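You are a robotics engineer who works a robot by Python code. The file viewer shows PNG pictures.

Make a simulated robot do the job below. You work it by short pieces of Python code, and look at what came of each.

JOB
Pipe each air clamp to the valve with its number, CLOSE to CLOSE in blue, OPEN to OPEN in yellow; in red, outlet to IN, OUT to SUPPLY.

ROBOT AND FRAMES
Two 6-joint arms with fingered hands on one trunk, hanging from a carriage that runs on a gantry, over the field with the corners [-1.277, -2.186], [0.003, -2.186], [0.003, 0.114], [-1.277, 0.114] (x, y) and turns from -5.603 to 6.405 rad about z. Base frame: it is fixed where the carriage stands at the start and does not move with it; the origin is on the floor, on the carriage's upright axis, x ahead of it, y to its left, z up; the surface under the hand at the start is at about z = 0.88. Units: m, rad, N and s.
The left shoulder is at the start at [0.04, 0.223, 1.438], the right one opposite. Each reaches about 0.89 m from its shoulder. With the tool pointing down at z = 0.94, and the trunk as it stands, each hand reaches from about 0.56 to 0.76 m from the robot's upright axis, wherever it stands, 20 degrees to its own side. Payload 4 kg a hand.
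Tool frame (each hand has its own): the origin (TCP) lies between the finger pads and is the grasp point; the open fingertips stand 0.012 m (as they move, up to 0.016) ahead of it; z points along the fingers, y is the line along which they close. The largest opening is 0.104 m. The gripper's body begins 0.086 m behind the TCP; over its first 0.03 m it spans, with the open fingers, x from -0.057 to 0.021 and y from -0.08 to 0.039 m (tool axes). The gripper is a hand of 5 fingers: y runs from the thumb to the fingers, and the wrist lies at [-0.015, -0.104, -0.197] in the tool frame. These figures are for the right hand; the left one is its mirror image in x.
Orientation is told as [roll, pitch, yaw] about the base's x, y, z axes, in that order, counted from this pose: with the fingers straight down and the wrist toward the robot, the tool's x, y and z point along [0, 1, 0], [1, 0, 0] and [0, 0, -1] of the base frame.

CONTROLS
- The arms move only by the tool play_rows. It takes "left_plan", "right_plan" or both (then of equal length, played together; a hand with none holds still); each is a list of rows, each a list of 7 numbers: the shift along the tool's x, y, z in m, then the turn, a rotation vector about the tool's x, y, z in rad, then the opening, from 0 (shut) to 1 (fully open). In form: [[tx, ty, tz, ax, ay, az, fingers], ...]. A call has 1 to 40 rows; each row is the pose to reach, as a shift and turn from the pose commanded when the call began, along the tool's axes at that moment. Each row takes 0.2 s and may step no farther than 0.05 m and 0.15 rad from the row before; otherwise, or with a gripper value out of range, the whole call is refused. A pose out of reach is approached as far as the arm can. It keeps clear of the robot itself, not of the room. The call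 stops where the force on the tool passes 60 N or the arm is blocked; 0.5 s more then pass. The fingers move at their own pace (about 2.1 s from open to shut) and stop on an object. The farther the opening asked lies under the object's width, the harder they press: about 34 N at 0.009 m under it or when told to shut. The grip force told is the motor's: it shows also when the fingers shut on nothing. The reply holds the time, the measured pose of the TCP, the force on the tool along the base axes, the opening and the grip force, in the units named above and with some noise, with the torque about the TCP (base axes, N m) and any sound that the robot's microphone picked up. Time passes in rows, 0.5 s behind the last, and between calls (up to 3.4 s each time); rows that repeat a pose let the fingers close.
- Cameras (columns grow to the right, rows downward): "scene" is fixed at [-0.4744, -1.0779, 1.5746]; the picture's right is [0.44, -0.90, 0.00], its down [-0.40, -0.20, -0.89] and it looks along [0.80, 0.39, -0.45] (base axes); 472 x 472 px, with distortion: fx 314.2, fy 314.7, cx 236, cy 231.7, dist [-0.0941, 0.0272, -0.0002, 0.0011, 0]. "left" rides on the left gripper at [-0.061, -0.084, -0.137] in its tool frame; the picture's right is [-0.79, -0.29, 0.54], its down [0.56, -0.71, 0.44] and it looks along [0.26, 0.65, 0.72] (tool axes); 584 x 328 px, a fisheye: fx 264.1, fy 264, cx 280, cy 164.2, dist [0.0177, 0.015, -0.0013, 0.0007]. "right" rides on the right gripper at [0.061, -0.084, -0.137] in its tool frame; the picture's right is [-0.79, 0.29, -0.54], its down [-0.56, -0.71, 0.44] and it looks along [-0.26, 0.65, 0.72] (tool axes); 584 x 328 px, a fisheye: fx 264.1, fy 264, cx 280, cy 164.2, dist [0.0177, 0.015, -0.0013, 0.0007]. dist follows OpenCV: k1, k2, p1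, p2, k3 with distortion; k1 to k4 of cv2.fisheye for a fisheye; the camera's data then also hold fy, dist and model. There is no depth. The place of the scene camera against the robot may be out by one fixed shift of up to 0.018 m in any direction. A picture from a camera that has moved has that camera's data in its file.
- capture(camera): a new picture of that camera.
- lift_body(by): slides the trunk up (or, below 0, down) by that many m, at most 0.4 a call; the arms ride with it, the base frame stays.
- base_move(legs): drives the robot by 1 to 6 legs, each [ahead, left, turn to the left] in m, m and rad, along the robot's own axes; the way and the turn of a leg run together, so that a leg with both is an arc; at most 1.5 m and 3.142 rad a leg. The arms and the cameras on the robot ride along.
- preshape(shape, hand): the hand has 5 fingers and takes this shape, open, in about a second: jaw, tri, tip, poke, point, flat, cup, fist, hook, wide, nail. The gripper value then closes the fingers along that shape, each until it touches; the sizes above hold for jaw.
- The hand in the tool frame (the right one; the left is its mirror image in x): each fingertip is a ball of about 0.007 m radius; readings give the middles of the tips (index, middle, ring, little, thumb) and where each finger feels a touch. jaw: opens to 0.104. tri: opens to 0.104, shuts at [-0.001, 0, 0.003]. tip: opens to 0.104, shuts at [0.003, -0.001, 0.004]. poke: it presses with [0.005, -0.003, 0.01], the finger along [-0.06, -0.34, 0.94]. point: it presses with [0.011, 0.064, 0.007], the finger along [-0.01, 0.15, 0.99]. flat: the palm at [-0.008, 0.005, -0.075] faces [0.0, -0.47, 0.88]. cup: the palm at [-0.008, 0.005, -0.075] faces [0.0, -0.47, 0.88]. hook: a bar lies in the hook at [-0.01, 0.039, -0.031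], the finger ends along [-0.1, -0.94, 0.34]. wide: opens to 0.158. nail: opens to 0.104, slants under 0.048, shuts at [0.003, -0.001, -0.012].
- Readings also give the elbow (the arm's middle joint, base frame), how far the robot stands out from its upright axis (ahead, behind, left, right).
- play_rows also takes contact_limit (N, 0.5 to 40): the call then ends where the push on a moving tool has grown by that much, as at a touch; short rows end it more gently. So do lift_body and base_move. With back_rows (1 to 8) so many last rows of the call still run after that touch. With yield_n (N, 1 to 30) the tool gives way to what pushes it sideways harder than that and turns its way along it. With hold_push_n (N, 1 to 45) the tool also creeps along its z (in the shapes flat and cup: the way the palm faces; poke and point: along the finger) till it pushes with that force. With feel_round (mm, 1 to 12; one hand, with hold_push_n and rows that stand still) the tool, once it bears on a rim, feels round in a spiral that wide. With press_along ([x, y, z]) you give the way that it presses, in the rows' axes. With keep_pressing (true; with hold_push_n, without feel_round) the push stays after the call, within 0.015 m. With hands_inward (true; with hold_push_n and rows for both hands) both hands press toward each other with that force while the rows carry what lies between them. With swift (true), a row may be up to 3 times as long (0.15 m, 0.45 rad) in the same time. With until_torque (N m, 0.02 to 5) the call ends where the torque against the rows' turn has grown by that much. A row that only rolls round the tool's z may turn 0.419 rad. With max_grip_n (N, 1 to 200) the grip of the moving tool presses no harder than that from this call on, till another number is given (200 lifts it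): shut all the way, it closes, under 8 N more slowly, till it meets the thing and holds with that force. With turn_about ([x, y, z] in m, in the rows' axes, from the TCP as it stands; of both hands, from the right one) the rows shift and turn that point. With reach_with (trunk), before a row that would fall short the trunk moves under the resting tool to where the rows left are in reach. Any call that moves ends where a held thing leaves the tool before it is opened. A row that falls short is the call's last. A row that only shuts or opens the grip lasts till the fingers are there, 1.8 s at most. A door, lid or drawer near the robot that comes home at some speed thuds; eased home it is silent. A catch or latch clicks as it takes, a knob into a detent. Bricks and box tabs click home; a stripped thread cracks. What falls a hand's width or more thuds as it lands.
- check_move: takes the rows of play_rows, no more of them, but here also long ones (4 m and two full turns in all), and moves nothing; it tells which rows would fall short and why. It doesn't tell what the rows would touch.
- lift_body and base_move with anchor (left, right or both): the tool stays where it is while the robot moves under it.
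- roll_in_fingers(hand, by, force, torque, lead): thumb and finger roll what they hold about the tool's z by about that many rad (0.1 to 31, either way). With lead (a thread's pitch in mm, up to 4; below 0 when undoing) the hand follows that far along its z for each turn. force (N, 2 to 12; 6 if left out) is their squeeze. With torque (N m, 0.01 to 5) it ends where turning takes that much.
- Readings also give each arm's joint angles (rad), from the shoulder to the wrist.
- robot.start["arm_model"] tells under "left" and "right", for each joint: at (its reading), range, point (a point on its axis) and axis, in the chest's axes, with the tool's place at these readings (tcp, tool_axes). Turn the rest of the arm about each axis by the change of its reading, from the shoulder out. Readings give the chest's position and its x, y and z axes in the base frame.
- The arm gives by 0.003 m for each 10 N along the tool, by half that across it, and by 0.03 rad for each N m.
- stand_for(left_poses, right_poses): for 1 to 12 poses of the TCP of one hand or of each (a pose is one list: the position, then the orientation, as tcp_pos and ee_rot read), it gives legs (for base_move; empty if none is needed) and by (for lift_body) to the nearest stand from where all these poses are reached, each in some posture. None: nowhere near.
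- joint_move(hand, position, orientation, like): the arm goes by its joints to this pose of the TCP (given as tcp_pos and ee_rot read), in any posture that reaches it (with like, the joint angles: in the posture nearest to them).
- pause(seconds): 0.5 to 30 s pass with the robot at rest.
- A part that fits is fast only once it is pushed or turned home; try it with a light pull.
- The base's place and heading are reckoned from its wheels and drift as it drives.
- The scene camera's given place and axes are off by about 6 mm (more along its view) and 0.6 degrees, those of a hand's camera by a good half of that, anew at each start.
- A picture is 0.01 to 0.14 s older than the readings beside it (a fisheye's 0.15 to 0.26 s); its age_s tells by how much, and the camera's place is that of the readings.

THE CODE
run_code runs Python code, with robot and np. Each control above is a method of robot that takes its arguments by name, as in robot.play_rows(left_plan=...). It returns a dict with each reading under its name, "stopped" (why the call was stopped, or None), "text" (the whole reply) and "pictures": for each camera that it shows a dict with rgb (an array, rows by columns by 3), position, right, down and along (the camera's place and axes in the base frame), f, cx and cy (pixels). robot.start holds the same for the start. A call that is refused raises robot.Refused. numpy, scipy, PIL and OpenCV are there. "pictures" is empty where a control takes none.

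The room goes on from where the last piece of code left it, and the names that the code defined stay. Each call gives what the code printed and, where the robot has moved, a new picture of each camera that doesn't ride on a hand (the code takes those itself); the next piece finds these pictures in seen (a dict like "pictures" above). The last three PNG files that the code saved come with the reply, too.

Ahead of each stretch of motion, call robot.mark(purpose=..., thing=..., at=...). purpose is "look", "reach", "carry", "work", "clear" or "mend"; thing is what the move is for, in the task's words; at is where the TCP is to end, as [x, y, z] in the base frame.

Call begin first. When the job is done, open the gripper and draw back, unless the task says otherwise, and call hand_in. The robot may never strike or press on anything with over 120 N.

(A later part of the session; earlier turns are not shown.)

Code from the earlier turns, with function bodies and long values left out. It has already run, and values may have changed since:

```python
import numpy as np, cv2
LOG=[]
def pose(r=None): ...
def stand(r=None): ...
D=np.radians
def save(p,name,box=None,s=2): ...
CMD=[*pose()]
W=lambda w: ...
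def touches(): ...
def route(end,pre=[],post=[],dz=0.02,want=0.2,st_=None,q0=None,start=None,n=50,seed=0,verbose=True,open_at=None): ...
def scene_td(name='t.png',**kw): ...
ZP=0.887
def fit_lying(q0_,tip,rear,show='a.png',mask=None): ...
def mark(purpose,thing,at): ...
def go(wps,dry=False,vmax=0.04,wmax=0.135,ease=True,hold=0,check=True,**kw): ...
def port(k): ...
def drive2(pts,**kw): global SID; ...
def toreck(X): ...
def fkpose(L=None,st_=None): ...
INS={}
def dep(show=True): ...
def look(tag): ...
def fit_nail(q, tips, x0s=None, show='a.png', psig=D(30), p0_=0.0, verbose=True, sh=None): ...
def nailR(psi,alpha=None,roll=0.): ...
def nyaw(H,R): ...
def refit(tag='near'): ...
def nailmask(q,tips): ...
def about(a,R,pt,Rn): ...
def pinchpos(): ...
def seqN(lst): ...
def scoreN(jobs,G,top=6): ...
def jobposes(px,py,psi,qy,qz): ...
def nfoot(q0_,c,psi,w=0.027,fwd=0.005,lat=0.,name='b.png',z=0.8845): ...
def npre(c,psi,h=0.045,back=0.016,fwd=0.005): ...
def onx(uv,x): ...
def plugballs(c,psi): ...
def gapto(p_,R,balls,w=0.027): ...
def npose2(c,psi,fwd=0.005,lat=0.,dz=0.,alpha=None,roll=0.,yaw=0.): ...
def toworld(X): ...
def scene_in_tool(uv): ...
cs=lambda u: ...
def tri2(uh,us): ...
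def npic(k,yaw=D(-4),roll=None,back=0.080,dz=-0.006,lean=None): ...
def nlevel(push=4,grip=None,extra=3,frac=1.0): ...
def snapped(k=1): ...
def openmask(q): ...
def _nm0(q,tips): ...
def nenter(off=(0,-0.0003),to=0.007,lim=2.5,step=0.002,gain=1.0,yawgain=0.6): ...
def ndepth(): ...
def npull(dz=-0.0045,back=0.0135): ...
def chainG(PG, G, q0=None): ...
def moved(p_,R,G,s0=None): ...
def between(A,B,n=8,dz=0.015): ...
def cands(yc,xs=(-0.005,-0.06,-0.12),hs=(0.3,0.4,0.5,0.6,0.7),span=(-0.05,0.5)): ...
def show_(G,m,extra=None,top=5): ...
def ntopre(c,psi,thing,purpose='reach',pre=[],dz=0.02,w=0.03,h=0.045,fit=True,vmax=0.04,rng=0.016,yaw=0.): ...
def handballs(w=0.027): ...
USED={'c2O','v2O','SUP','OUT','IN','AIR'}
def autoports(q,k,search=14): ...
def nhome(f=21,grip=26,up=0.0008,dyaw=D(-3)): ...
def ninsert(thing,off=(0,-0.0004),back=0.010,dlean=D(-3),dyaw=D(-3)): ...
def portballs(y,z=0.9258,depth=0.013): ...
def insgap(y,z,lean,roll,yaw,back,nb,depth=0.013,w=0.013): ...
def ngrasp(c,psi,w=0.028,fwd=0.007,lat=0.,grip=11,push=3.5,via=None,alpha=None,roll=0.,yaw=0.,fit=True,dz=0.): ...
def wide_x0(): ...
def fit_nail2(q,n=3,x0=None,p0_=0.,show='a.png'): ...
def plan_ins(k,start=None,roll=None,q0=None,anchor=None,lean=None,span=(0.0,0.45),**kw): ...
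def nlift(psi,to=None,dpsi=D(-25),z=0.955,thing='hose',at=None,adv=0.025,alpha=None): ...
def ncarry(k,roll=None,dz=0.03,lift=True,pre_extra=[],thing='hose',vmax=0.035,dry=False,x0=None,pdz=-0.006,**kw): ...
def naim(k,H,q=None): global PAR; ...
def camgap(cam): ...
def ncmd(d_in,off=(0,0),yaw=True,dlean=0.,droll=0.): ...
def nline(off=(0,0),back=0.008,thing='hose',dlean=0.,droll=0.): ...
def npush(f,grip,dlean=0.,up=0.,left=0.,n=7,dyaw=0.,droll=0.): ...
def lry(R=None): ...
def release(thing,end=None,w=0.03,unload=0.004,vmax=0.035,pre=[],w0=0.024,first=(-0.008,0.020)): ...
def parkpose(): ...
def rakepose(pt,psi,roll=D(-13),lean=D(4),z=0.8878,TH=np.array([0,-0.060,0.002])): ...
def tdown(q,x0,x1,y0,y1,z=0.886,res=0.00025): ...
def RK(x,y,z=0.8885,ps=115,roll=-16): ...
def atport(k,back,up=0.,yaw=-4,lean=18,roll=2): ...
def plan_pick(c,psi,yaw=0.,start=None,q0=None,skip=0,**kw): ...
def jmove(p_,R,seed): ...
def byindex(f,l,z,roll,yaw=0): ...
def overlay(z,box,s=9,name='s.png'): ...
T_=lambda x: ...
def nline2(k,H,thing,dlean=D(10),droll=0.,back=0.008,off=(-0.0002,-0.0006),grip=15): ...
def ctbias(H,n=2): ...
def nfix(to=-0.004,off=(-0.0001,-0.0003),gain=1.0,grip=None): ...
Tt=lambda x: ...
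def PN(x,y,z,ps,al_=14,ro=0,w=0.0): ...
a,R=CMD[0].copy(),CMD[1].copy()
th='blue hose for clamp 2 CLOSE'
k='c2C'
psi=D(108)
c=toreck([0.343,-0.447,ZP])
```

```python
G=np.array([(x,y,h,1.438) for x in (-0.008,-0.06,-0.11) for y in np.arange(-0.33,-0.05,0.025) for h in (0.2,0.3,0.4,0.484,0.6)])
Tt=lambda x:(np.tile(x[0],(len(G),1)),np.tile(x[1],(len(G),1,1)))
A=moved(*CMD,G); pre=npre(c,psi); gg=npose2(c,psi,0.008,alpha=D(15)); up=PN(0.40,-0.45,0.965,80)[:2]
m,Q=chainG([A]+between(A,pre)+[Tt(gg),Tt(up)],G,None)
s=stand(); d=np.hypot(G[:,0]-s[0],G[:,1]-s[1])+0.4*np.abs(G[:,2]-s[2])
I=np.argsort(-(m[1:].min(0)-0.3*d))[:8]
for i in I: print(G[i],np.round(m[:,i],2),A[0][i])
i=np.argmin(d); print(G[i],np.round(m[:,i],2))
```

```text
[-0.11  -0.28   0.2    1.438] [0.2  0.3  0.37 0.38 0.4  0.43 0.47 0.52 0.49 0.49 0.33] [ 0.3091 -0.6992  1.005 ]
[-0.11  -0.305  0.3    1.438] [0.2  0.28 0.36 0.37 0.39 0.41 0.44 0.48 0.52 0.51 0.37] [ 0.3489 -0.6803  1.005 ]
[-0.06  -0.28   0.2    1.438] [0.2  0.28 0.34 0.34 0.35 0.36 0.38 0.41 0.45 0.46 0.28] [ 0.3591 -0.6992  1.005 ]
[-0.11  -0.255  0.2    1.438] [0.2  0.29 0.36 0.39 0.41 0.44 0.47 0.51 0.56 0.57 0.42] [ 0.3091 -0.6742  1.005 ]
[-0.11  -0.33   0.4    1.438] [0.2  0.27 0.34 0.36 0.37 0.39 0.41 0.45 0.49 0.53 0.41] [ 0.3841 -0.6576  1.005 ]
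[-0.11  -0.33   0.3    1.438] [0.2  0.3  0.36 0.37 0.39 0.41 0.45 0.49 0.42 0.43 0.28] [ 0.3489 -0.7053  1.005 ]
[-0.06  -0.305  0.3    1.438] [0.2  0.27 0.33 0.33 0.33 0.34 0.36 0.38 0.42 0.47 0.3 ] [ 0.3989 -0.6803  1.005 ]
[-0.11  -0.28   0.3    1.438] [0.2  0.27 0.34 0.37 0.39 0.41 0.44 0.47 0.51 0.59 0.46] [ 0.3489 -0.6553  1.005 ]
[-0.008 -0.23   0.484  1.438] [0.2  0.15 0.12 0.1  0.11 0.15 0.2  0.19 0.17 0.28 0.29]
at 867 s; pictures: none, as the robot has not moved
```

```python
pg,Rg=npre(c,psi,0.045); wps=route((pg,Rg,W(0.03)),dz=0.015); go(wps,dry=True,wmax=0.14)
print([np.round(w[0],3) for w in wps])
```

```text
route [ 0.02 -0.   -0.08 -0.    0.01 -0.08] q min 0.17 len 0.19 rows 9 clear 0.173
rows 9 max err 0.0000 min margin 0.17 max dq 0.13 end q [-0.99  0.58  2.15 -0.19 -0.64  1.21]
every row is in reach
right fingertips at the last pose, as now bent (base frame): [[0.385, -0.458, 0.938], [0.364, -0.483, 0.971], [0.361, -0.5, 0.977], [0.359, -0.517, 0.981], [0.342, -0.467, 0.94]]
[array([ 0.484, -0.5  ,  0.992]), array([ 0.405, -0.474,  0.965]), array([ 0.353, -0.468,  0.922])]
at 867 s; pictures: scene
```

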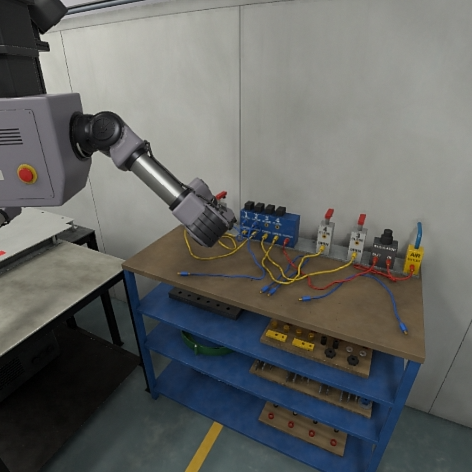

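```python
CMD[:]=pose()
mark('reach',th,c); go(wps,hold=2,wmax=0.14); q=look('pre'); save(q,'r2.png'); print(CMD[0]-pose()[0])
```

```text
rows 9 max err 0.0000 min margin 0.17 max dq 0.13 end q [-0.99  0.58  2.15 -0.19 -0.64  1.21]
R t 869.8 stop None | tcp [ 0.3539 -0.4676  0.9227] rpy [0.172, 0.048, 0.04] F [0.4, 0.2, 0.5] T [0.04, 0.0, -0.03] w 0.0334 g 0.0
    right_mean force : [-0.05, 0.58, 0.17]
[-0.0005  0.0001 -0.0003]
at 870 s; pictures: scene, r2.png
```

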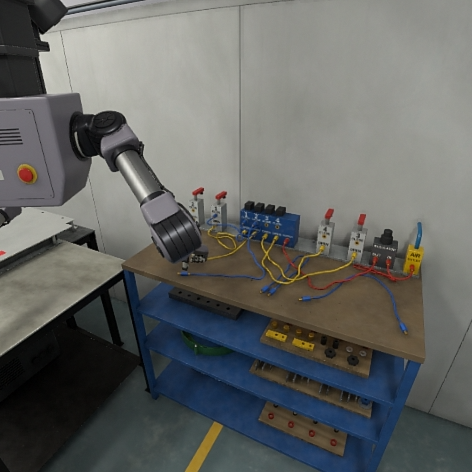

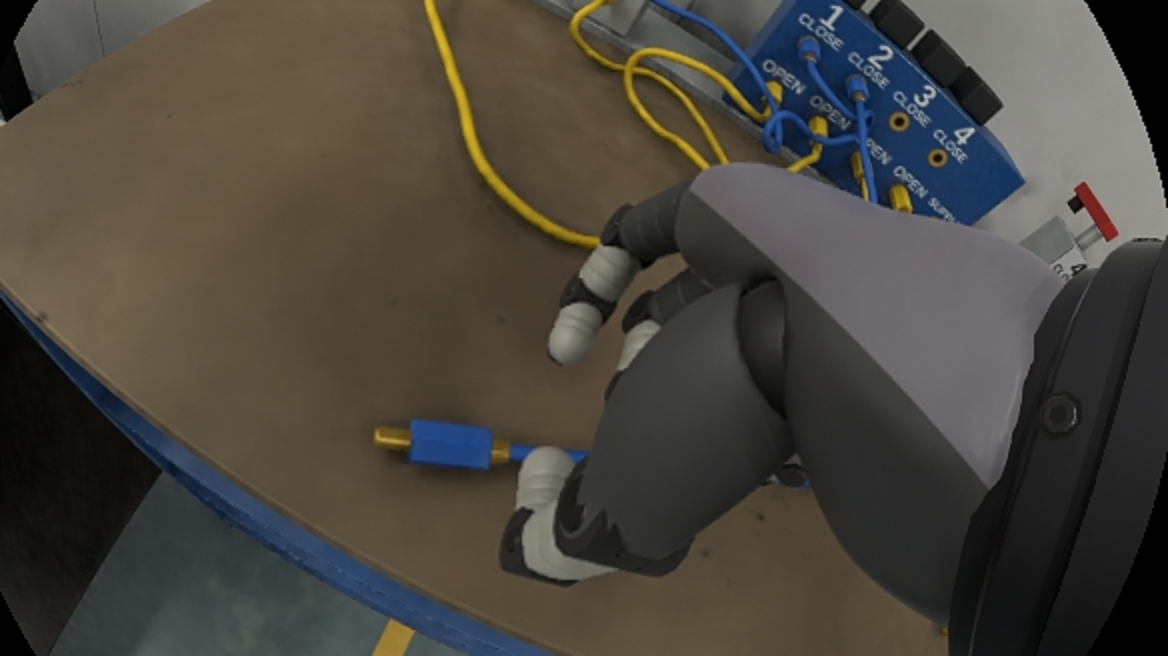

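```python
c,psi=fit_lying(q,np.array([374,436])/2,np.array([510,451])/2); touches()
```

```text
lying [ 0.3436 -0.4448] dz 0.1 psi,pitch,roll [114.1  -0.2  22.5] rms 4.8
tips tool [ 0.0078  0.0216 -0.012   0.0007 -0.0228 -0.0128] world [ 0.3759 -0.4611  0.9348  0.3318 -0.47    0.9365]
at 870 s; pictures: a.png
```

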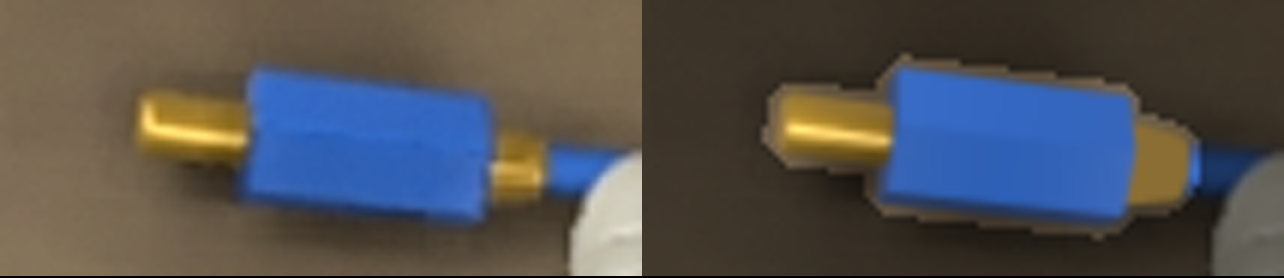

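```python
q,_=ngrasp(c,psi,0.028,0.008,0,alpha=D(15),roll=D(-1),push=4.5,fit=False); H=fit_nail2(q,p0_=-D(15))
```

```text
rows 5 max err 0.0000 min margin 0.17 max dq 0.13 end q [-0.88  0.48  2.01  0.07 -0.48  0.85]
R t 871.3 stop None | tcp [ 0.3491 -0.4506  0.8763] rpy [0.259, 0.06, 0.147] F [-0.5, -0.1, 0.7] T [0.02, 0.0, -0.03] w 0.0282 g 0.1
tips tool [ 0.0078  0.0216 -0.012   0.0015 -0.0217 -0.0134] world [ 0.3706 -0.4429  0.8886  0.3288 -0.4556  0.8909]
R t 873.2 stop None | tcp [ 0.3504 -0.452   0.873 ] rpy [0.257, 0.06, 0.149] F [-1.0, 0.8, 3.0] T [-0.02, 0.02, 0.0] w 0.0139 g 11.1
    right_mean force : [0.0, 0.16, 2.98]
tips tool [ 0.0072  0.0101 -0.0137  0.001  -0.015  -0.014 ] world [ 0.3607 -0.4469  0.8874  0.3368 -0.4567  0.8877]
  touch 0 [0.0058, 0.0059, -0.0152] rel [-0.0014 -0.0042 -0.0015] world [ 0.3569 -0.4493  0.8888]
  touch 4 [0.0004, -0.0091, -0.0109] rel [-0.0006  0.0059  0.0031] world [ 0.3424 -0.4556  0.8842]
in pinch fwd,lat,up [ 7.6 -0.2 -0.5] yaw,pitch,roll [ 18.1 -15.4  17.4] rms 3.9 tip [ 35.9 -12.7  -4.1]
at 873 s; pictures: scene, r2.png, a.png
```

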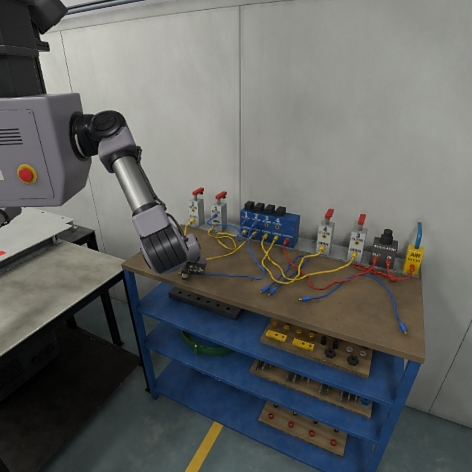

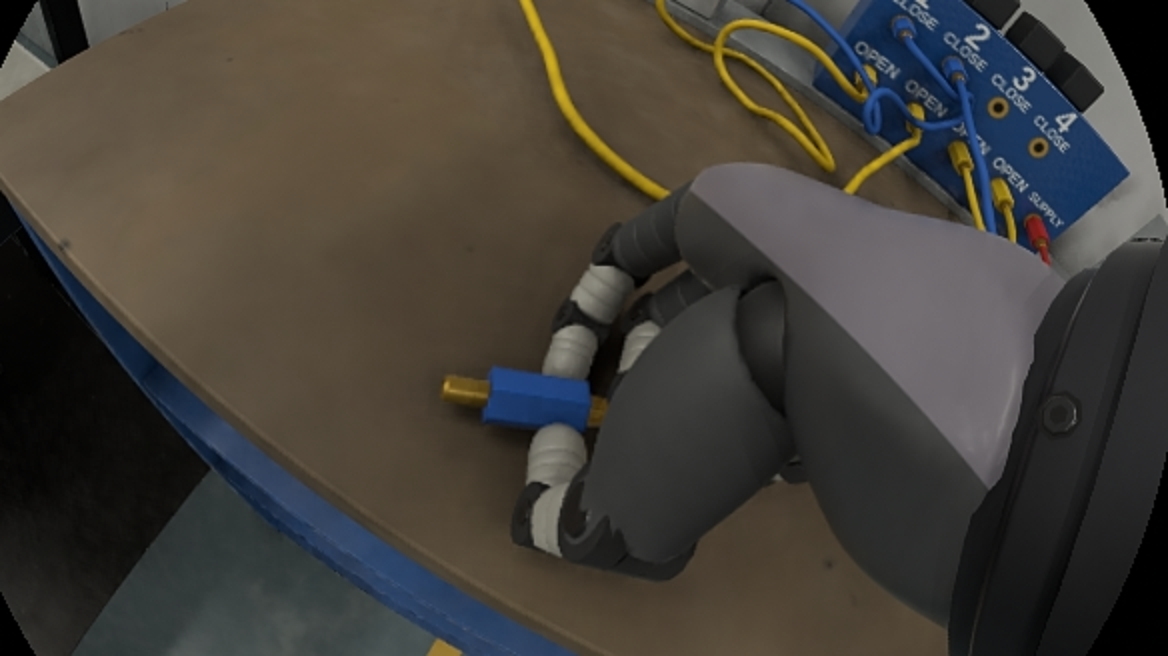

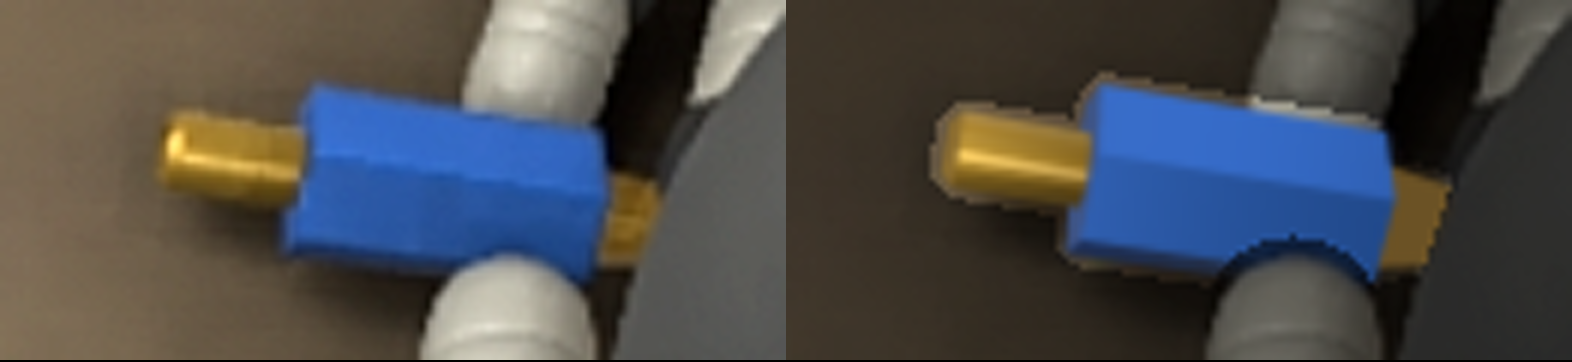

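```python
nlift(psi,to=(0.425,-0.465),dpsi=D(-30),z=0.975,thing=th,at=npic(k)[0],alpha=D(15))
q=look('lift'); save(q,'r2.png'); H=fit_nail2(q,x0=H['x'])
g=plan_ins(k,roll=D(2),anchor=np.array([0.67,-0.581]),lean=D(19))
```

```text
rows 8 max err 0.0000 min margin 0.18 max dq 0.18 end q [-0.83  0.7   2.21 -0.12 -0.97  1.63]
R t 875.3 stop None | tcp [ 0.4284 -0.4676  0.9626] rpy [0.256, 0.07, -0.367] F [-0.2, 0.1, -0.5] T [0.0, -0.06, -0.01] w 0.0114 g 4.8
tips tool [ 0.0071  0.0097 -0.0122  0.0008 -0.0149 -0.0124] world [ 0.4397 -0.4679  0.9755  0.4145 -0.4648  0.9758]
  touch 0 [0.0043, 0.0058, -0.0137] rel [-0.0028 -0.0039 -0.0015] world [ 0.435  -0.4694  0.9765]
  touch 4 [0.0026, -0.0102, -0.0126] rel [ 0.0018  0.0047 -0.0002] world [ 0.4195 -0.4649  0.9761]
in pinch fwd,lat,up [ 7.  -0.9 -0.5] yaw,pitch,roll [ 18.6 -10.1  14.8] rms 5.3 tip [ 36.1 -12.4  -5.8]
   [-0.005  -0.1407  0.5     1.438 ] q 0.20 sc 0.15
   [-0.005  -0.1407  0.484   1.438 ] q 0.19 sc 0.14
   [-0.005  -0.1057  0.484   1.438 ] q 0.20 sc 0.13
   [-0.005  -0.2107  0.6     1.438 ] q 0.15 sc 0.13
   [-0.005  -0.1057  0.5     1.438 ] q 0.19 sc 0.12
   here -0.13
   hand after drive [ 0.4327 -0.371   0.9631]
at 875 s; pictures: scene, r2.png, a.png
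```

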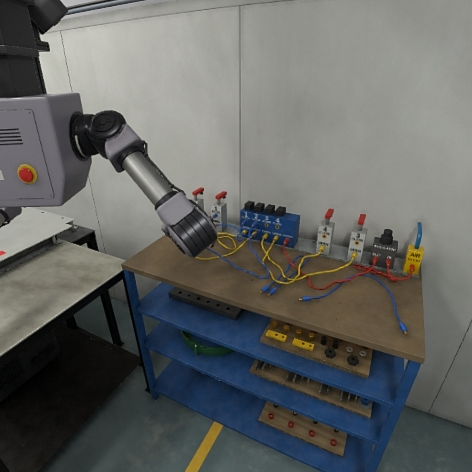

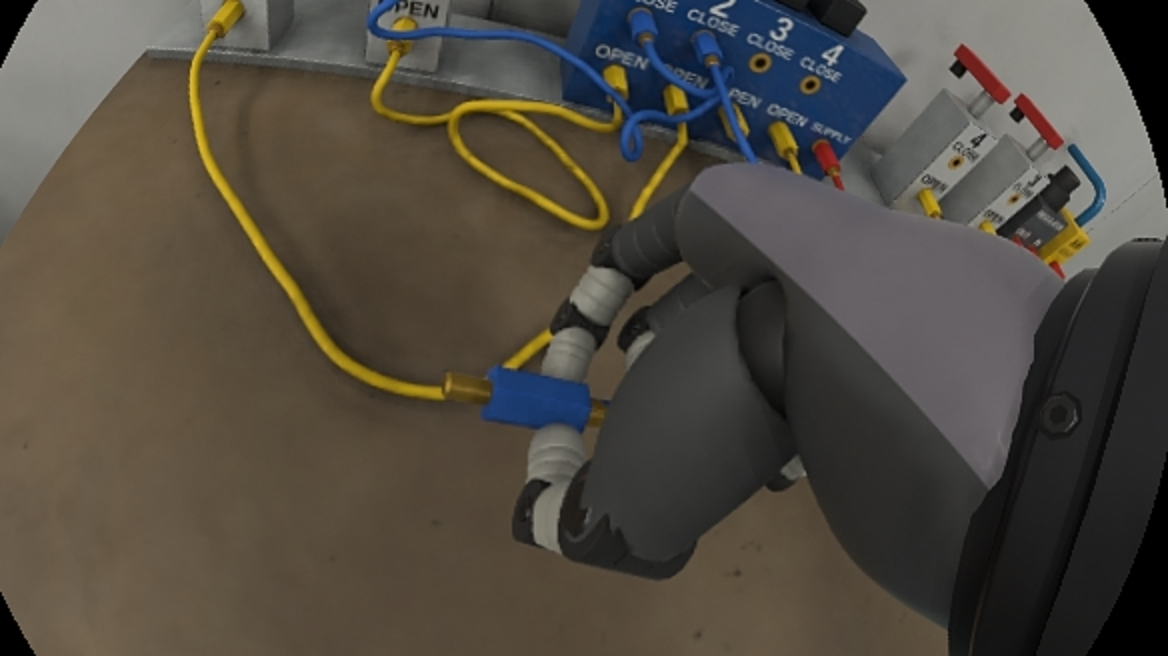

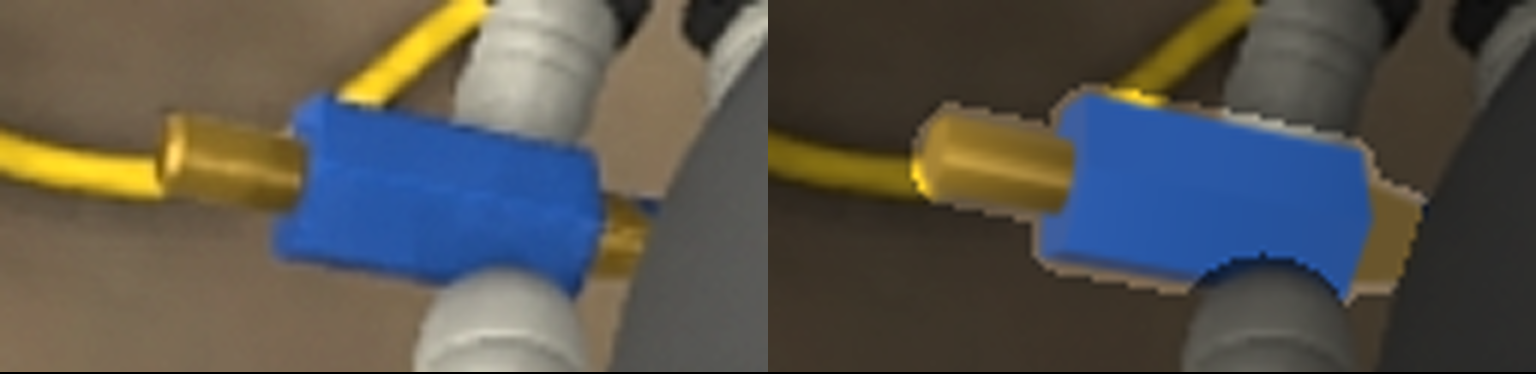

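```python
def ins_table(k,roll,lean=19,ys=None,hs=(0.45,0.484,0.55,0.6,0.7),anchor=None,top=8,dz=-0.003):
    X,n=port(k); ys=np.arange(X[1]+0.0,X[1]+0.42,0.03) if ys is None else ys
    G=np.array([(-0.008,y,h,1.438) for y in ys for h in sorted(set(hs)|{round(stand()[2],3)})]); Tt=lambda x:(np.tile(x[0],(len(G),1)),np.tile(x[1],(len(G),1,1)))
    A=moved(*CMD,G); pic=npic(k,roll=D(roll),lean=D(lean),dz=dz); f1=npic(k,yaw=D(-4),roll=D(roll),back=0.03,dz=0,lean=D(lean-2)); f2=npic(k,yaw=D(-19),roll=D(roll),back=0.008,dz=0,lean=D(lean-4))
    m,Q=chainG([A]+between(A,pic)+[Tt(f1),Tt(f2)],G,None); s=stand(); d=np.hypot(G[:,0]-s[0],G[:,1]-s[1])+0.4*np.abs(G[:,2]-s[2])
    an=np.zeros(len(G)) if anchor is None else np.linalg.norm(A[0][:,:2]-anchor,axis=1)
    sc=np.minimum(m[-3:].min(0),0.3)+0.5*np.minimum(m[1:-3].min(0),0.25)-0.2*d-3*np.maximum(0,an-0.40)-3*np.maximum(0,A[0][:,0]-0.58)
    for i in np.argsort(-sc)[:top]: print(G[i][:3],np.round(m[:,i],2),'hand',np.round(A[0][i],3),'anc %.2f'%an[i],'q',np.round(Q[i],2))
ins_table(k,2,anchor=np.array([0.67,-0.581]))
```

```text
[-0.008  -0.0357  0.484 ] [0.26 0.33 0.38 0.46 0.43 0.34 0.28 0.23 0.2  0.28 0.19] hand [ 0.426 -0.273  0.963] anc 0.39 q [ 0.74  0.24  0.64 -0.32 -1.71  2.56]
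[-0.008  -0.0657  0.484 ] [0.26 0.33 0.38 0.46 0.42 0.34 0.27 0.23 0.2  0.28 0.17] hand [ 0.426 -0.303  0.963] anc 0.37 q [ 0.79  0.2   0.58 -0.35 -1.7   2.6 ]
[-0.008  -0.0057  0.484 ] [0.26 0.33 0.38 0.45 0.45 0.36 0.29 0.24 0.21 0.29 0.21] hand [ 0.426 -0.243  0.963] anc 0.42 q [ 0.71  0.29  0.68 -0.29 -1.7   2.53]
[-0.008  -0.0357  0.45  ] [0.26 0.33 0.38 0.46 0.43 0.35 0.29 0.25 0.23 0.31 0.15] hand [ 0.418 -0.288  0.963] anc 0.39 q [ 0.8   0.21  0.55 -0.36 -1.67  2.57]
[-0.008  -0.1257  0.55  ] [0.26 0.33 0.38 0.46 0.4  0.31 0.24 0.19 0.16 0.23 0.17] hand [ 0.441 -0.334  0.963] anc 0.34 q [ 0.79  0.17  0.59 -0.34 -1.75  2.67]
[-0.008  -0.0057  0.45  ] [0.26 0.33 0.38 0.46 0.45 0.36 0.3  0.26 0.23 0.32 0.17] hand [ 0.418 -0.258  0.963] anc 0.41 q [ 0.76  0.25  0.6  -0.33 -1.67  2.53]
[-0.008  -0.0957  0.55  ] [0.26 0.33 0.38 0.45 0.4  0.31 0.24 0.19 0.15 0.23 0.21] hand [ 0.441 -0.304  0.963] anc 0.36 q [ 0.73  0.22  0.67 -0.31 -1.77  2.63]
[-0.008  -0.0657  0.55  ] [0.26 0.33 0.37 0.45 0.42 0.32 0.25 0.19 0.16 0.23 0.23] hand [ 0.441 -0.274  0.963] anc 0.38 q [ 0.69  0.27  0.73 -0.27 -1.77  2.6 ]
at 875 s; pictures: none, as the robot has not moved
```

```python
drive2([(-0.008,-0.05,0.52)])
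q,H=ncarry(k,roll=D(2),lift=False,dz=0.02,thing=th,x0=H['x'],lean=D(19),vmax=0.032,pdz=-0.003)
if H:
    q=look(k); H=fit_nail2(q,x0=H['x']); q,H=naim(k,H,q)
```

```text
R t 877.0 stop None | tcp [ 0.4349 -0.2713  0.9628] rpy [0.252, 0.069, -0.331] F [-0.6, -0.5, 0.0] T [0.0, 0.02, 0.03] w 0.0114 g 5.1
stand [-0.0109 -0.0503  0.523   1.438 ]
route [0. 0. 0. 0. 0. 0.] q min 0.18 len 0.21 rows 14 clear 0.048
rows 13 max err 0.0000 min margin 0.18 max dq 0.13 end q [ 0.3   0.25  1.34 -0.34 -1.83  2.4 ]
R t 880.5 stop None | tcp [ 0.6327 -0.2491  0.961 ] rpy [0.31, 0.124, -1.906] F [-1.2, -1.1, -0.4] T [-0.01, 0.0, 0.01] w 0.0115 g 5.2
    right_mean force : [0.08, -0.36, -0.24]
tips tool [ 0.0071  0.0097 -0.0122  0.     -0.0148 -0.0144] world [ 0.6318 -0.2608  0.9735  0.6328 -0.2354  0.9764]
  touch 0 [0.0053, 0.0055, -0.0129] rel [-0.0018 -0.0042 -0.0007] world [ 0.6314 -0.2562  0.9741]
  touch 4 [0.0029, -0.0101, -0.0129] rel [0.0029 0.0047 0.0015] world [ 0.6344 -0.2408  0.9753]
in pinch fwd,lat,up [ 6.1 -1.  -1.6] yaw,pitch,roll [24.7  3.2  6.9] rms 3.6 tip [ 34.3 -15.5 -13.6]
   world dir [0.9225 0.0731 0.379 ]
in pinch fwd,lat,up [ 7.5 -0.9 -1.2] yaw,pitch,roll [22.2  6.8  3.4] rms 3.3 tip [ 36.  -14.8 -16.2]
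   c2C [139.5 189.9] shift [-1.  -1.4] score 10.4
   tip - port (in, left, up) mm [-49.9  -1.5  13.8]
   world yaw,pitch [ 1.7 25.7] e [-0.  0. -0.  0.  0. -0.] stand [-1.1  0.2 -0.2]
at 885 s; pictures: scene, r2.png, a.png, b.png
```

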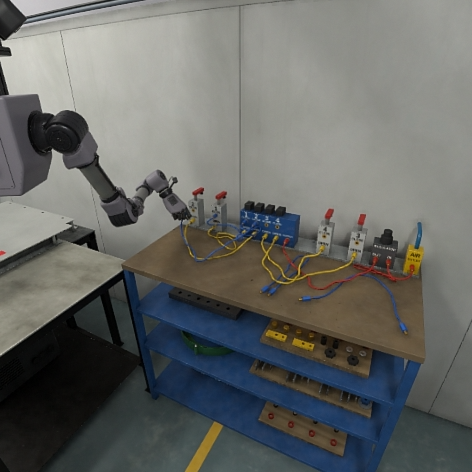

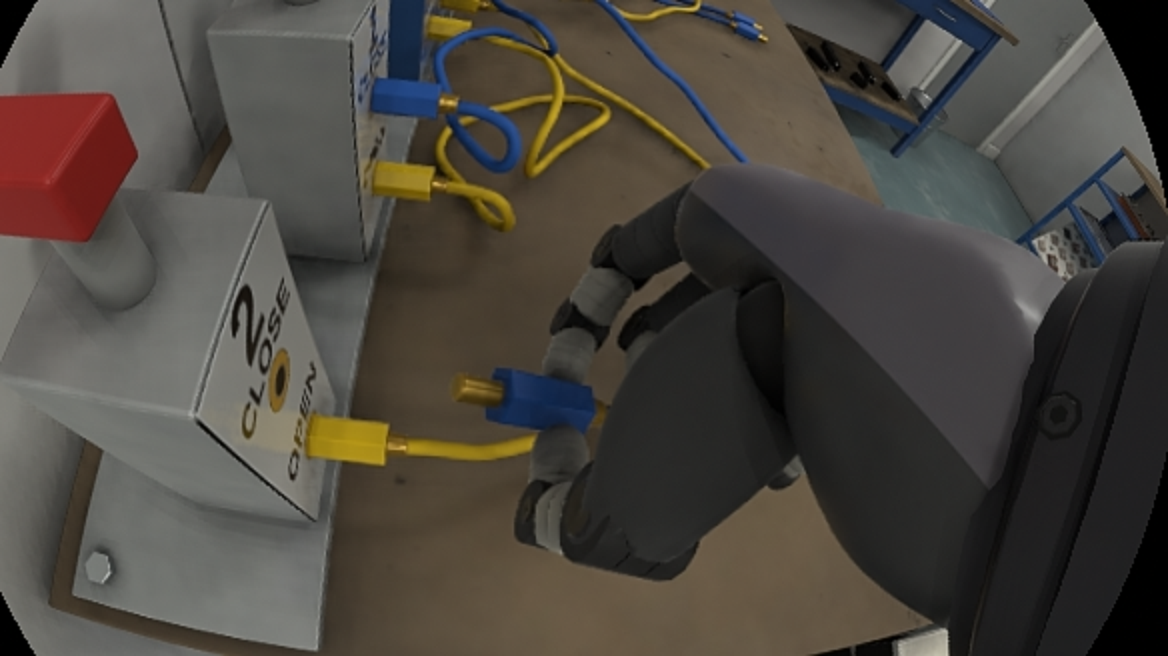

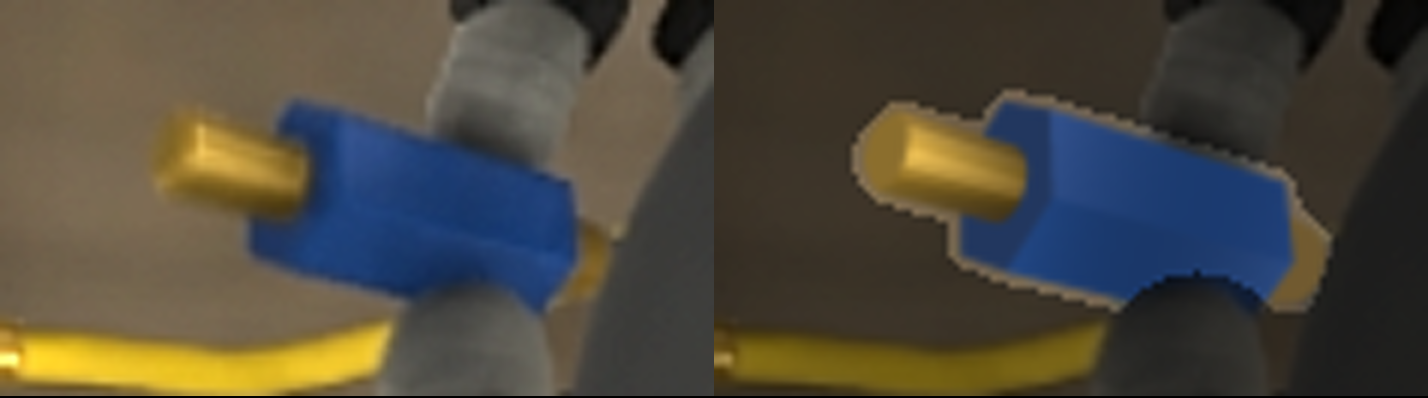

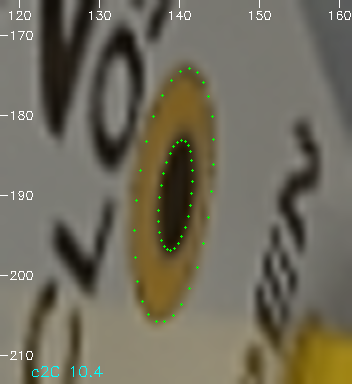

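```python
pc,Rc=ncmd(-0.009,(0,0),dlean=D(-6)); print(lry(Rc),'cam',pc+Rc@[0.061,-0.084,-0.137])
q,H=nline(off=(0,0.0),back=0.009,thing=th,dlean=D(-6)); touches()
```

```text
[-6.  13.   1.6] cam [ 0.7248 -0.1926  1.1033]
R t 886.4 stop None | tcp [ 0.6702 -0.2468  0.9495] rpy [0.211, 0.092, -1.944] F [0.8, -0.7, -1.0] T [0.02, 0.02, 0.02] w 0.0114 g 4.5
in pinch fwd,lat,up [ 6.  -0.9 -0.9] yaw,pitch,roll [23.7  5.7  4.8] sd [0.2 0.3] rms 3.8 tip [ 34.9 -15.5 -15. ]
   world yaw,pitch [ 1.6 18.7]
   tip - port (in, left, up) mm [-8.9  0.8 -2.2]
tips tool [ 0.0071  0.0097 -0.0122  0.0015 -0.0156 -0.013 ] world [ 0.6703 -0.2585  0.962   0.6743 -0.233   0.9639]
  touch 0 [0.0047, 0.0055, -0.0113] rel [-0.0024 -0.0042  0.0009] world [ 0.6699 -0.2537  0.961 ]
  touch 4 [0.0027, -0.01, -0.0132] rel [ 0.0012  0.0056 -0.0002] world [ 0.6733 -0.2386  0.9638]
at 887 s; pictures: scene, r2.png, a.png
```

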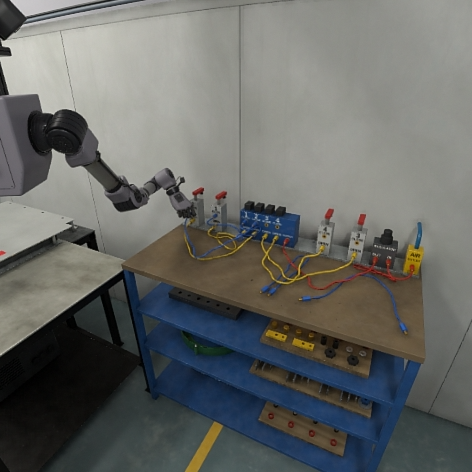

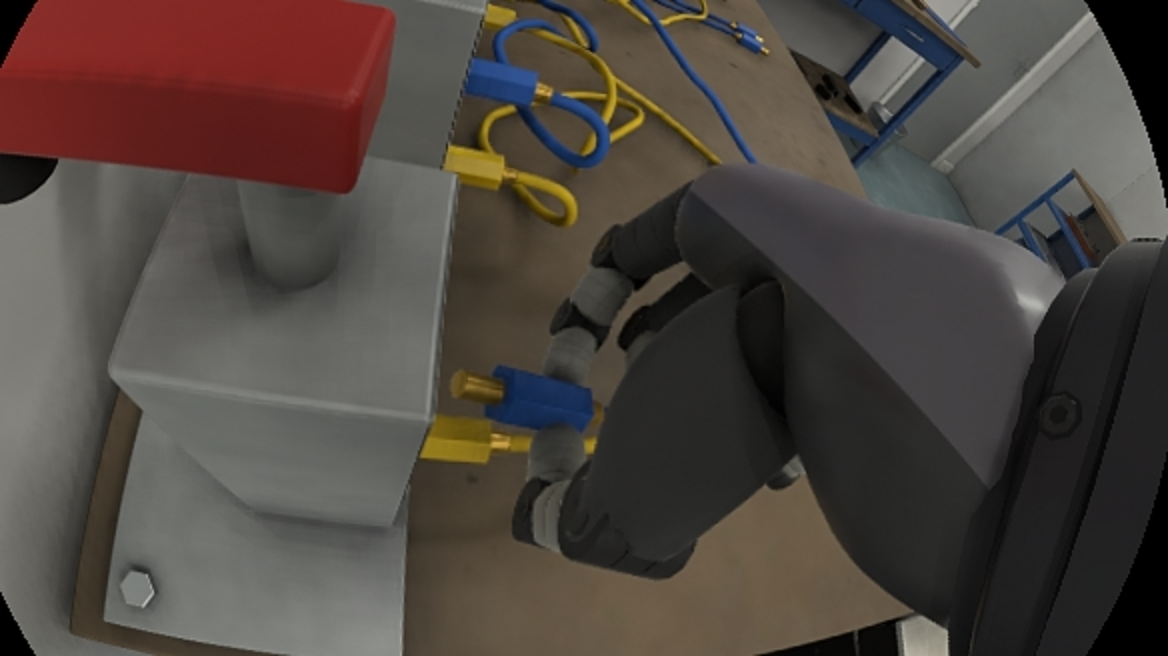

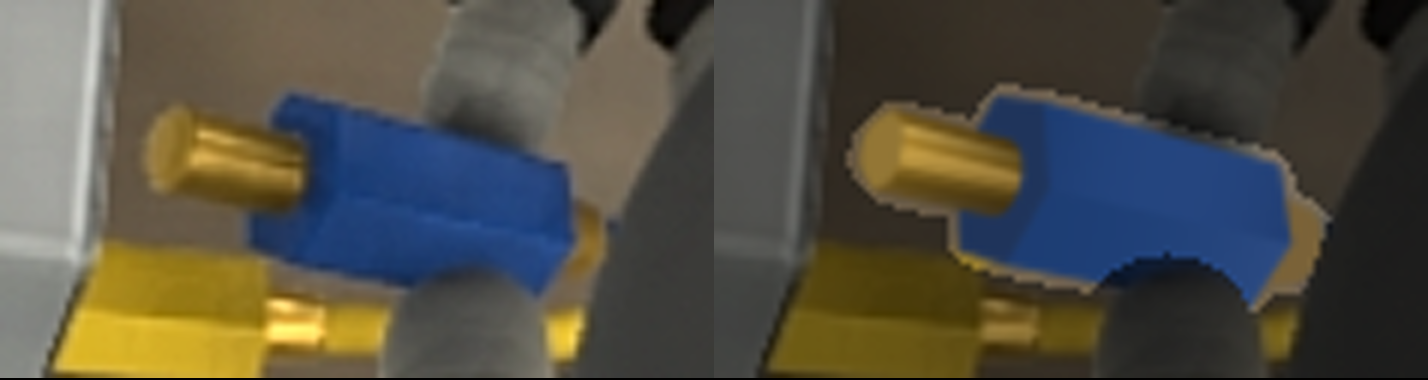

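```python
Hs=[]
for i in range(2):
    q=look('near'); x0=INS['H']['x']; tp=np.mean([np.array(L['right_fingertips']) for L in LOG[-2:]],0)
    H=fit_nail(q,tp,x0s=[x0,x0+[0,0,0,0,0.07,0],x0-[0,0,0,0,0.07,0]],p0_=x0[4]); INS['H']=H; print('   world yaw,pitch',np.round(np.degrees(nyaw(H,pose()[1])),1)); dep(); ctbias(H,2); Hs.append(H)
print(pose()[0],CMD[0],fkpose(st_=INS['st'])[0])
```

```text
in pinch fwd,lat,up [ 6.7 -0.6 -1. ] yaw,pitch,roll [23.6  6.4  3.7] sd [0.2 0.3] rms 3.8 tip [ 35.1 -15.7 -15.7]
   world yaw,pitch [ 1.5 19.4]
   tip - port (in, left, up) mm [-8.8  0.9 -1.5]
   contact mid - axis: left 0.21, tool z -0.67 mm
in pinch fwd,lat,up [ 6.4 -0.8 -1.8] yaw,pitch,roll [23.7  6.1  7.9] sd [0.2 0.3] rms 3.8 tip [ 35.  -15.6 -14.8]
   world yaw,pitch [ 1.6 19.1]
   tip - port (in, left, up) mm [-8.8  0.8 -2.5]
   contact mid - axis: left 0.35, tool z -1.41 mm
[ 0.6702 -0.2468  0.9495] [ 0.67   -0.2469  0.9497] [ 0.6726 -0.2437  0.9506]
at 895 s; pictures: a.png
```

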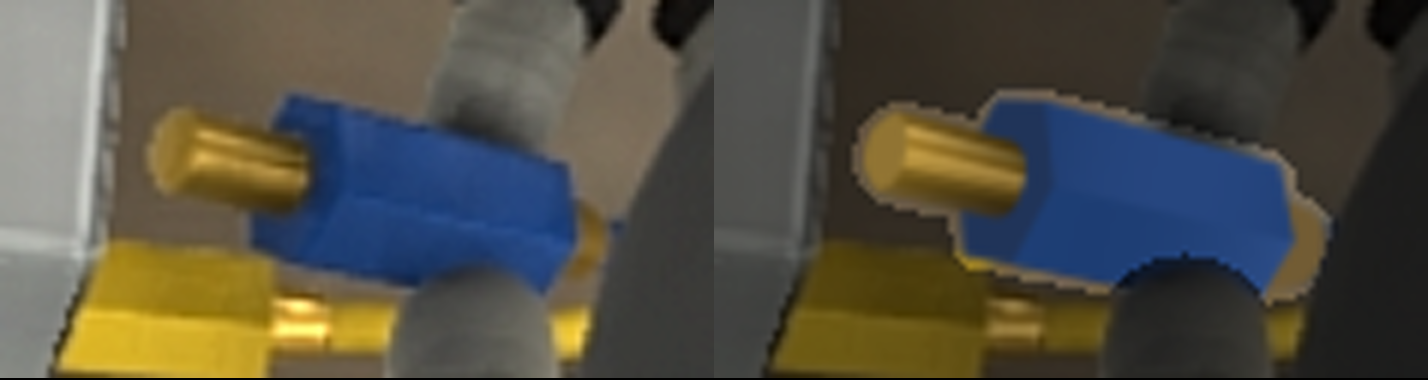

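```python
H=dict(Hs[0]); 
for key in ('x','c','tip','d'): H[key]=(Hs[0][key]+Hs[1][key])/2
INS['H']=H
o=nenter(off=(-0.0001,0.0001),to=0.006,lim=2.5,step=0.0018,gain=1.0,yawgain=0.5); pinchpos(); touches()
```

```text
R t 900.5 stop stopped in row 9 (right hand): the force on the tool changed by as much as was asked; the commanded pose now lies on the row's line, as far along as the tool got | tcp [ 0.6809 -0.2479  0.9504] rpy [0.211, 0.092, -1.962] F [-0.8, -0.1, -0.5] T [0.03, -0.02, 0.06] w 0.0099 g 6.3
    stopped in row 9 (right hand) : the force on the tool changed by as much as was asked; the commanded pose now lies on the row's line, as far along as the tool got
   tip - port (in, left, up) mm [ 2.6 -0.3 -0.5]
   pinch - port: by TCP [-33.1  -3.7 -12.2] by joints [-30.1  -0.1 -10.5] tips x [7.1 0.1]
tips tool [ 0.0071  0.0097 -0.0122  0.0001 -0.0149 -0.0136] world [ 0.6808 -0.2596  0.9629  0.6835 -0.2343  0.965 ]
  touch 0 [0.0052, 0.0059, -0.012] rel [-0.0019 -0.0038  0.0002] world [ 0.6806 -0.2554  0.9626]
  touch 4 [0.002, -0.0102, -0.0129] rel [0.0019 0.0047 0.0007] world [ 0.6836 -0.2393  0.9643]
at 901 s; pictures: scene
```

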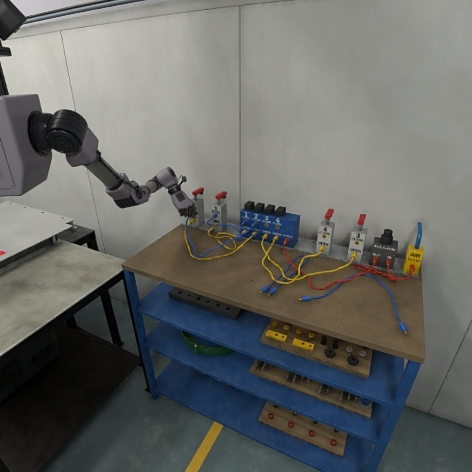

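```python
nlevel(push=4); ndepth(); q=look('near'); save(q,'s.png',(195,160,335,260),8)
```

```text
rise 11.9 side 0.5
R t 903.0 stop None | tcp [ 0.6821 -0.2482  0.9639] rpy [0.209, 0.092, -1.962] F [-3.5, 0.2, -2.0] T [0.02, 0.01, 0.05] w 0.0095 g 11.3
    right_mean force : [-3.42, -0.51, -1.63]
   pinch - port: by TCP [-32.4  -4.5   1. ] by joints [-29.   -1.9   0.7] tips x [ 7.1 -0.7]
   depth ~4.0 mm at 3.5 N
at 903 s; pictures: scene, s.png
```

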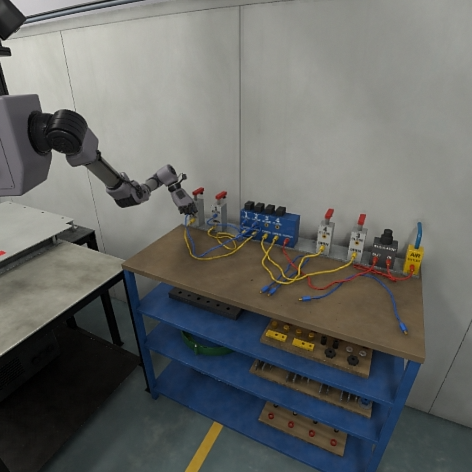

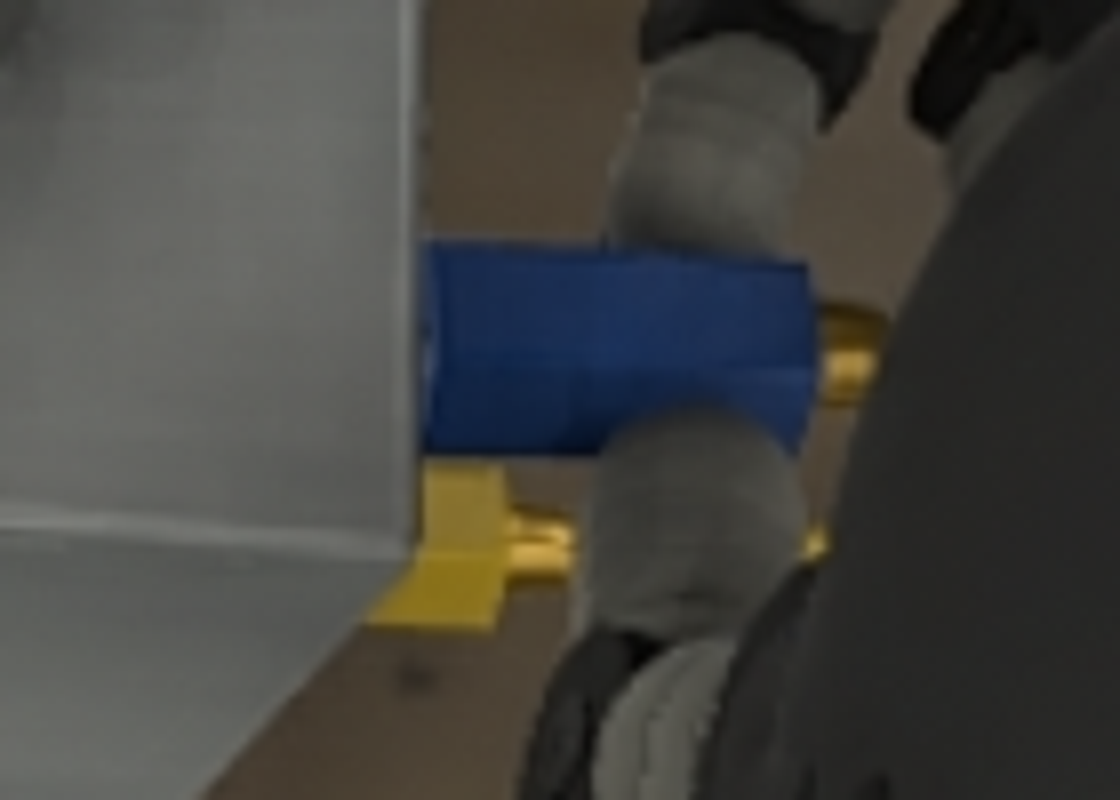

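```python
npush(11,16,dlean=D(0),dyaw=D(-3),up=0.0003,left=0.0014,n=6); ndepth(); print(snapped(1),lry())
```

```text
R t 904.5 stop None | tcp [ 0.6878 -0.2463  0.961 ] rpy [0.202, 0.091, -2.013] F [-7.9, 0.6, -1.4] T [-0.02, -0.07, 0.02] w 0.0094 g 15.5
    right_mean force : [-6.16, -0.34, -1.86]
   pinch - port: by TCP [-27.1  -2.8  -1.2] by joints [-24.1  -0.6   0.9] tips x [ 6.8 -0.8]
   depth ~8.1 mm at 7.9 N
False [-9.7 12.5  1.8]
at 904 s; pictures: scene
```

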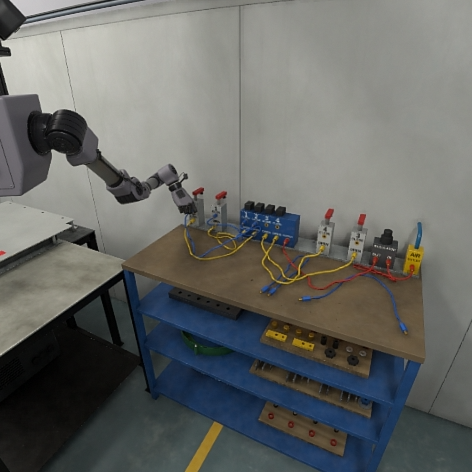

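```python
npush(23,27,dlean=D(-1),dyaw=D(-6),up=0.0008,left=0.0006,n=10); ndepth(); print(snapped(1),lry()); touches()
```

```text
R t 906.7 stop None | tcp [ 0.6993 -0.2456  0.9608] rpy [0.192, 0.08, -2.124] F [-18.3, 1.5, 2.5] T [-0.02, -0.26, -0.08] w 0.0081 g 26.9
    right_mean force : [-15.82, 1.23, 1.02]
    heard : snap
   pinch - port: by TCP [-18.1  -2.1  -1.9] by joints [-13.8   0.4   0.8] tips x [ 7.4 -6.2]
   depth ~16.2 mm at 18.3 N
True [-16.   11.8   1.4]
tips tool [ 0.0074  0.0094 -0.0119 -0.0062 -0.0097 -0.0154] world [ 0.6981 -0.2571  0.9731  0.6961 -0.2336  0.9755]
  touch 0 [0.0051, 0.0068, -0.0131] rel [-0.0023 -0.0026 -0.0012] world [ 0.6973 -0.2536  0.974 ]
  touch 4 [-0.0042, -0.0056, -0.0146] rel [0.002  0.0041 0.0008] world [ 0.6958 -0.2381  0.9747]
at 907 s; pictures: scene
```

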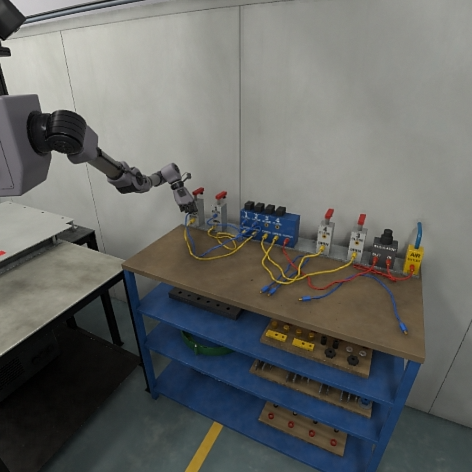

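```python
npull(dz=-0.0035,back=0.0135); ndepth(); print(lry())
```

```text
R t 907.8 stop None | tcp [ 0.6963 -0.247   0.9632] rpy [0.2, 0.087, -2.116] F [6.7, 0.6, -1.4] T [0.01, 0.11, 0.0] w 0.0067 g 26.9
    right_mean force : [6.26, 0.16, -1.43]
   pinch - port: by TCP [-21.1  -2.8  -0.6] by joints [-21.1  -0.6  -1.4] tips x [ 5.9 -5.5]
   depth ~14.0 mm at -6.7 N
[-15.6  12.4   1.7]
at 908 s; pictures: scene
```

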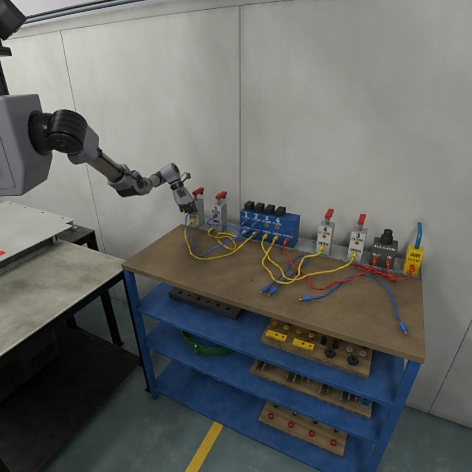

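```python
USED.add('c2C')
a,R=CMD[0].copy(),CMD[1].copy()
q=release(th,(np.array([0.50,-0.30,1.015]),nailR(D(65),D(12),0),W(0.03)),unload=0.004,w0=0.021,first=(-0.010,0.020),pre=[(a+[-0.05,0.0,0.045],nailR(D(0),D(14),D(2)),W(0.03))])
CMD[:]=pose(); scene_td('t.png')
```

```text
rows 16 max err 0.0000 min margin 0.04 max dq 0.25 end q [-0.66  0.9   2.25  0.05 -1.38  1.95]
R t 912.0 stop None | tcp [ 0.5067 -0.3012  1.0173] rpy [0.205, 0.058, -0.704] F [0.0, 0.2, 0.0] T [0.01, -0.05, -0.01] w 0.0302 g 0.0
at 912 s; pictures: scene, r2.png, t.png
```

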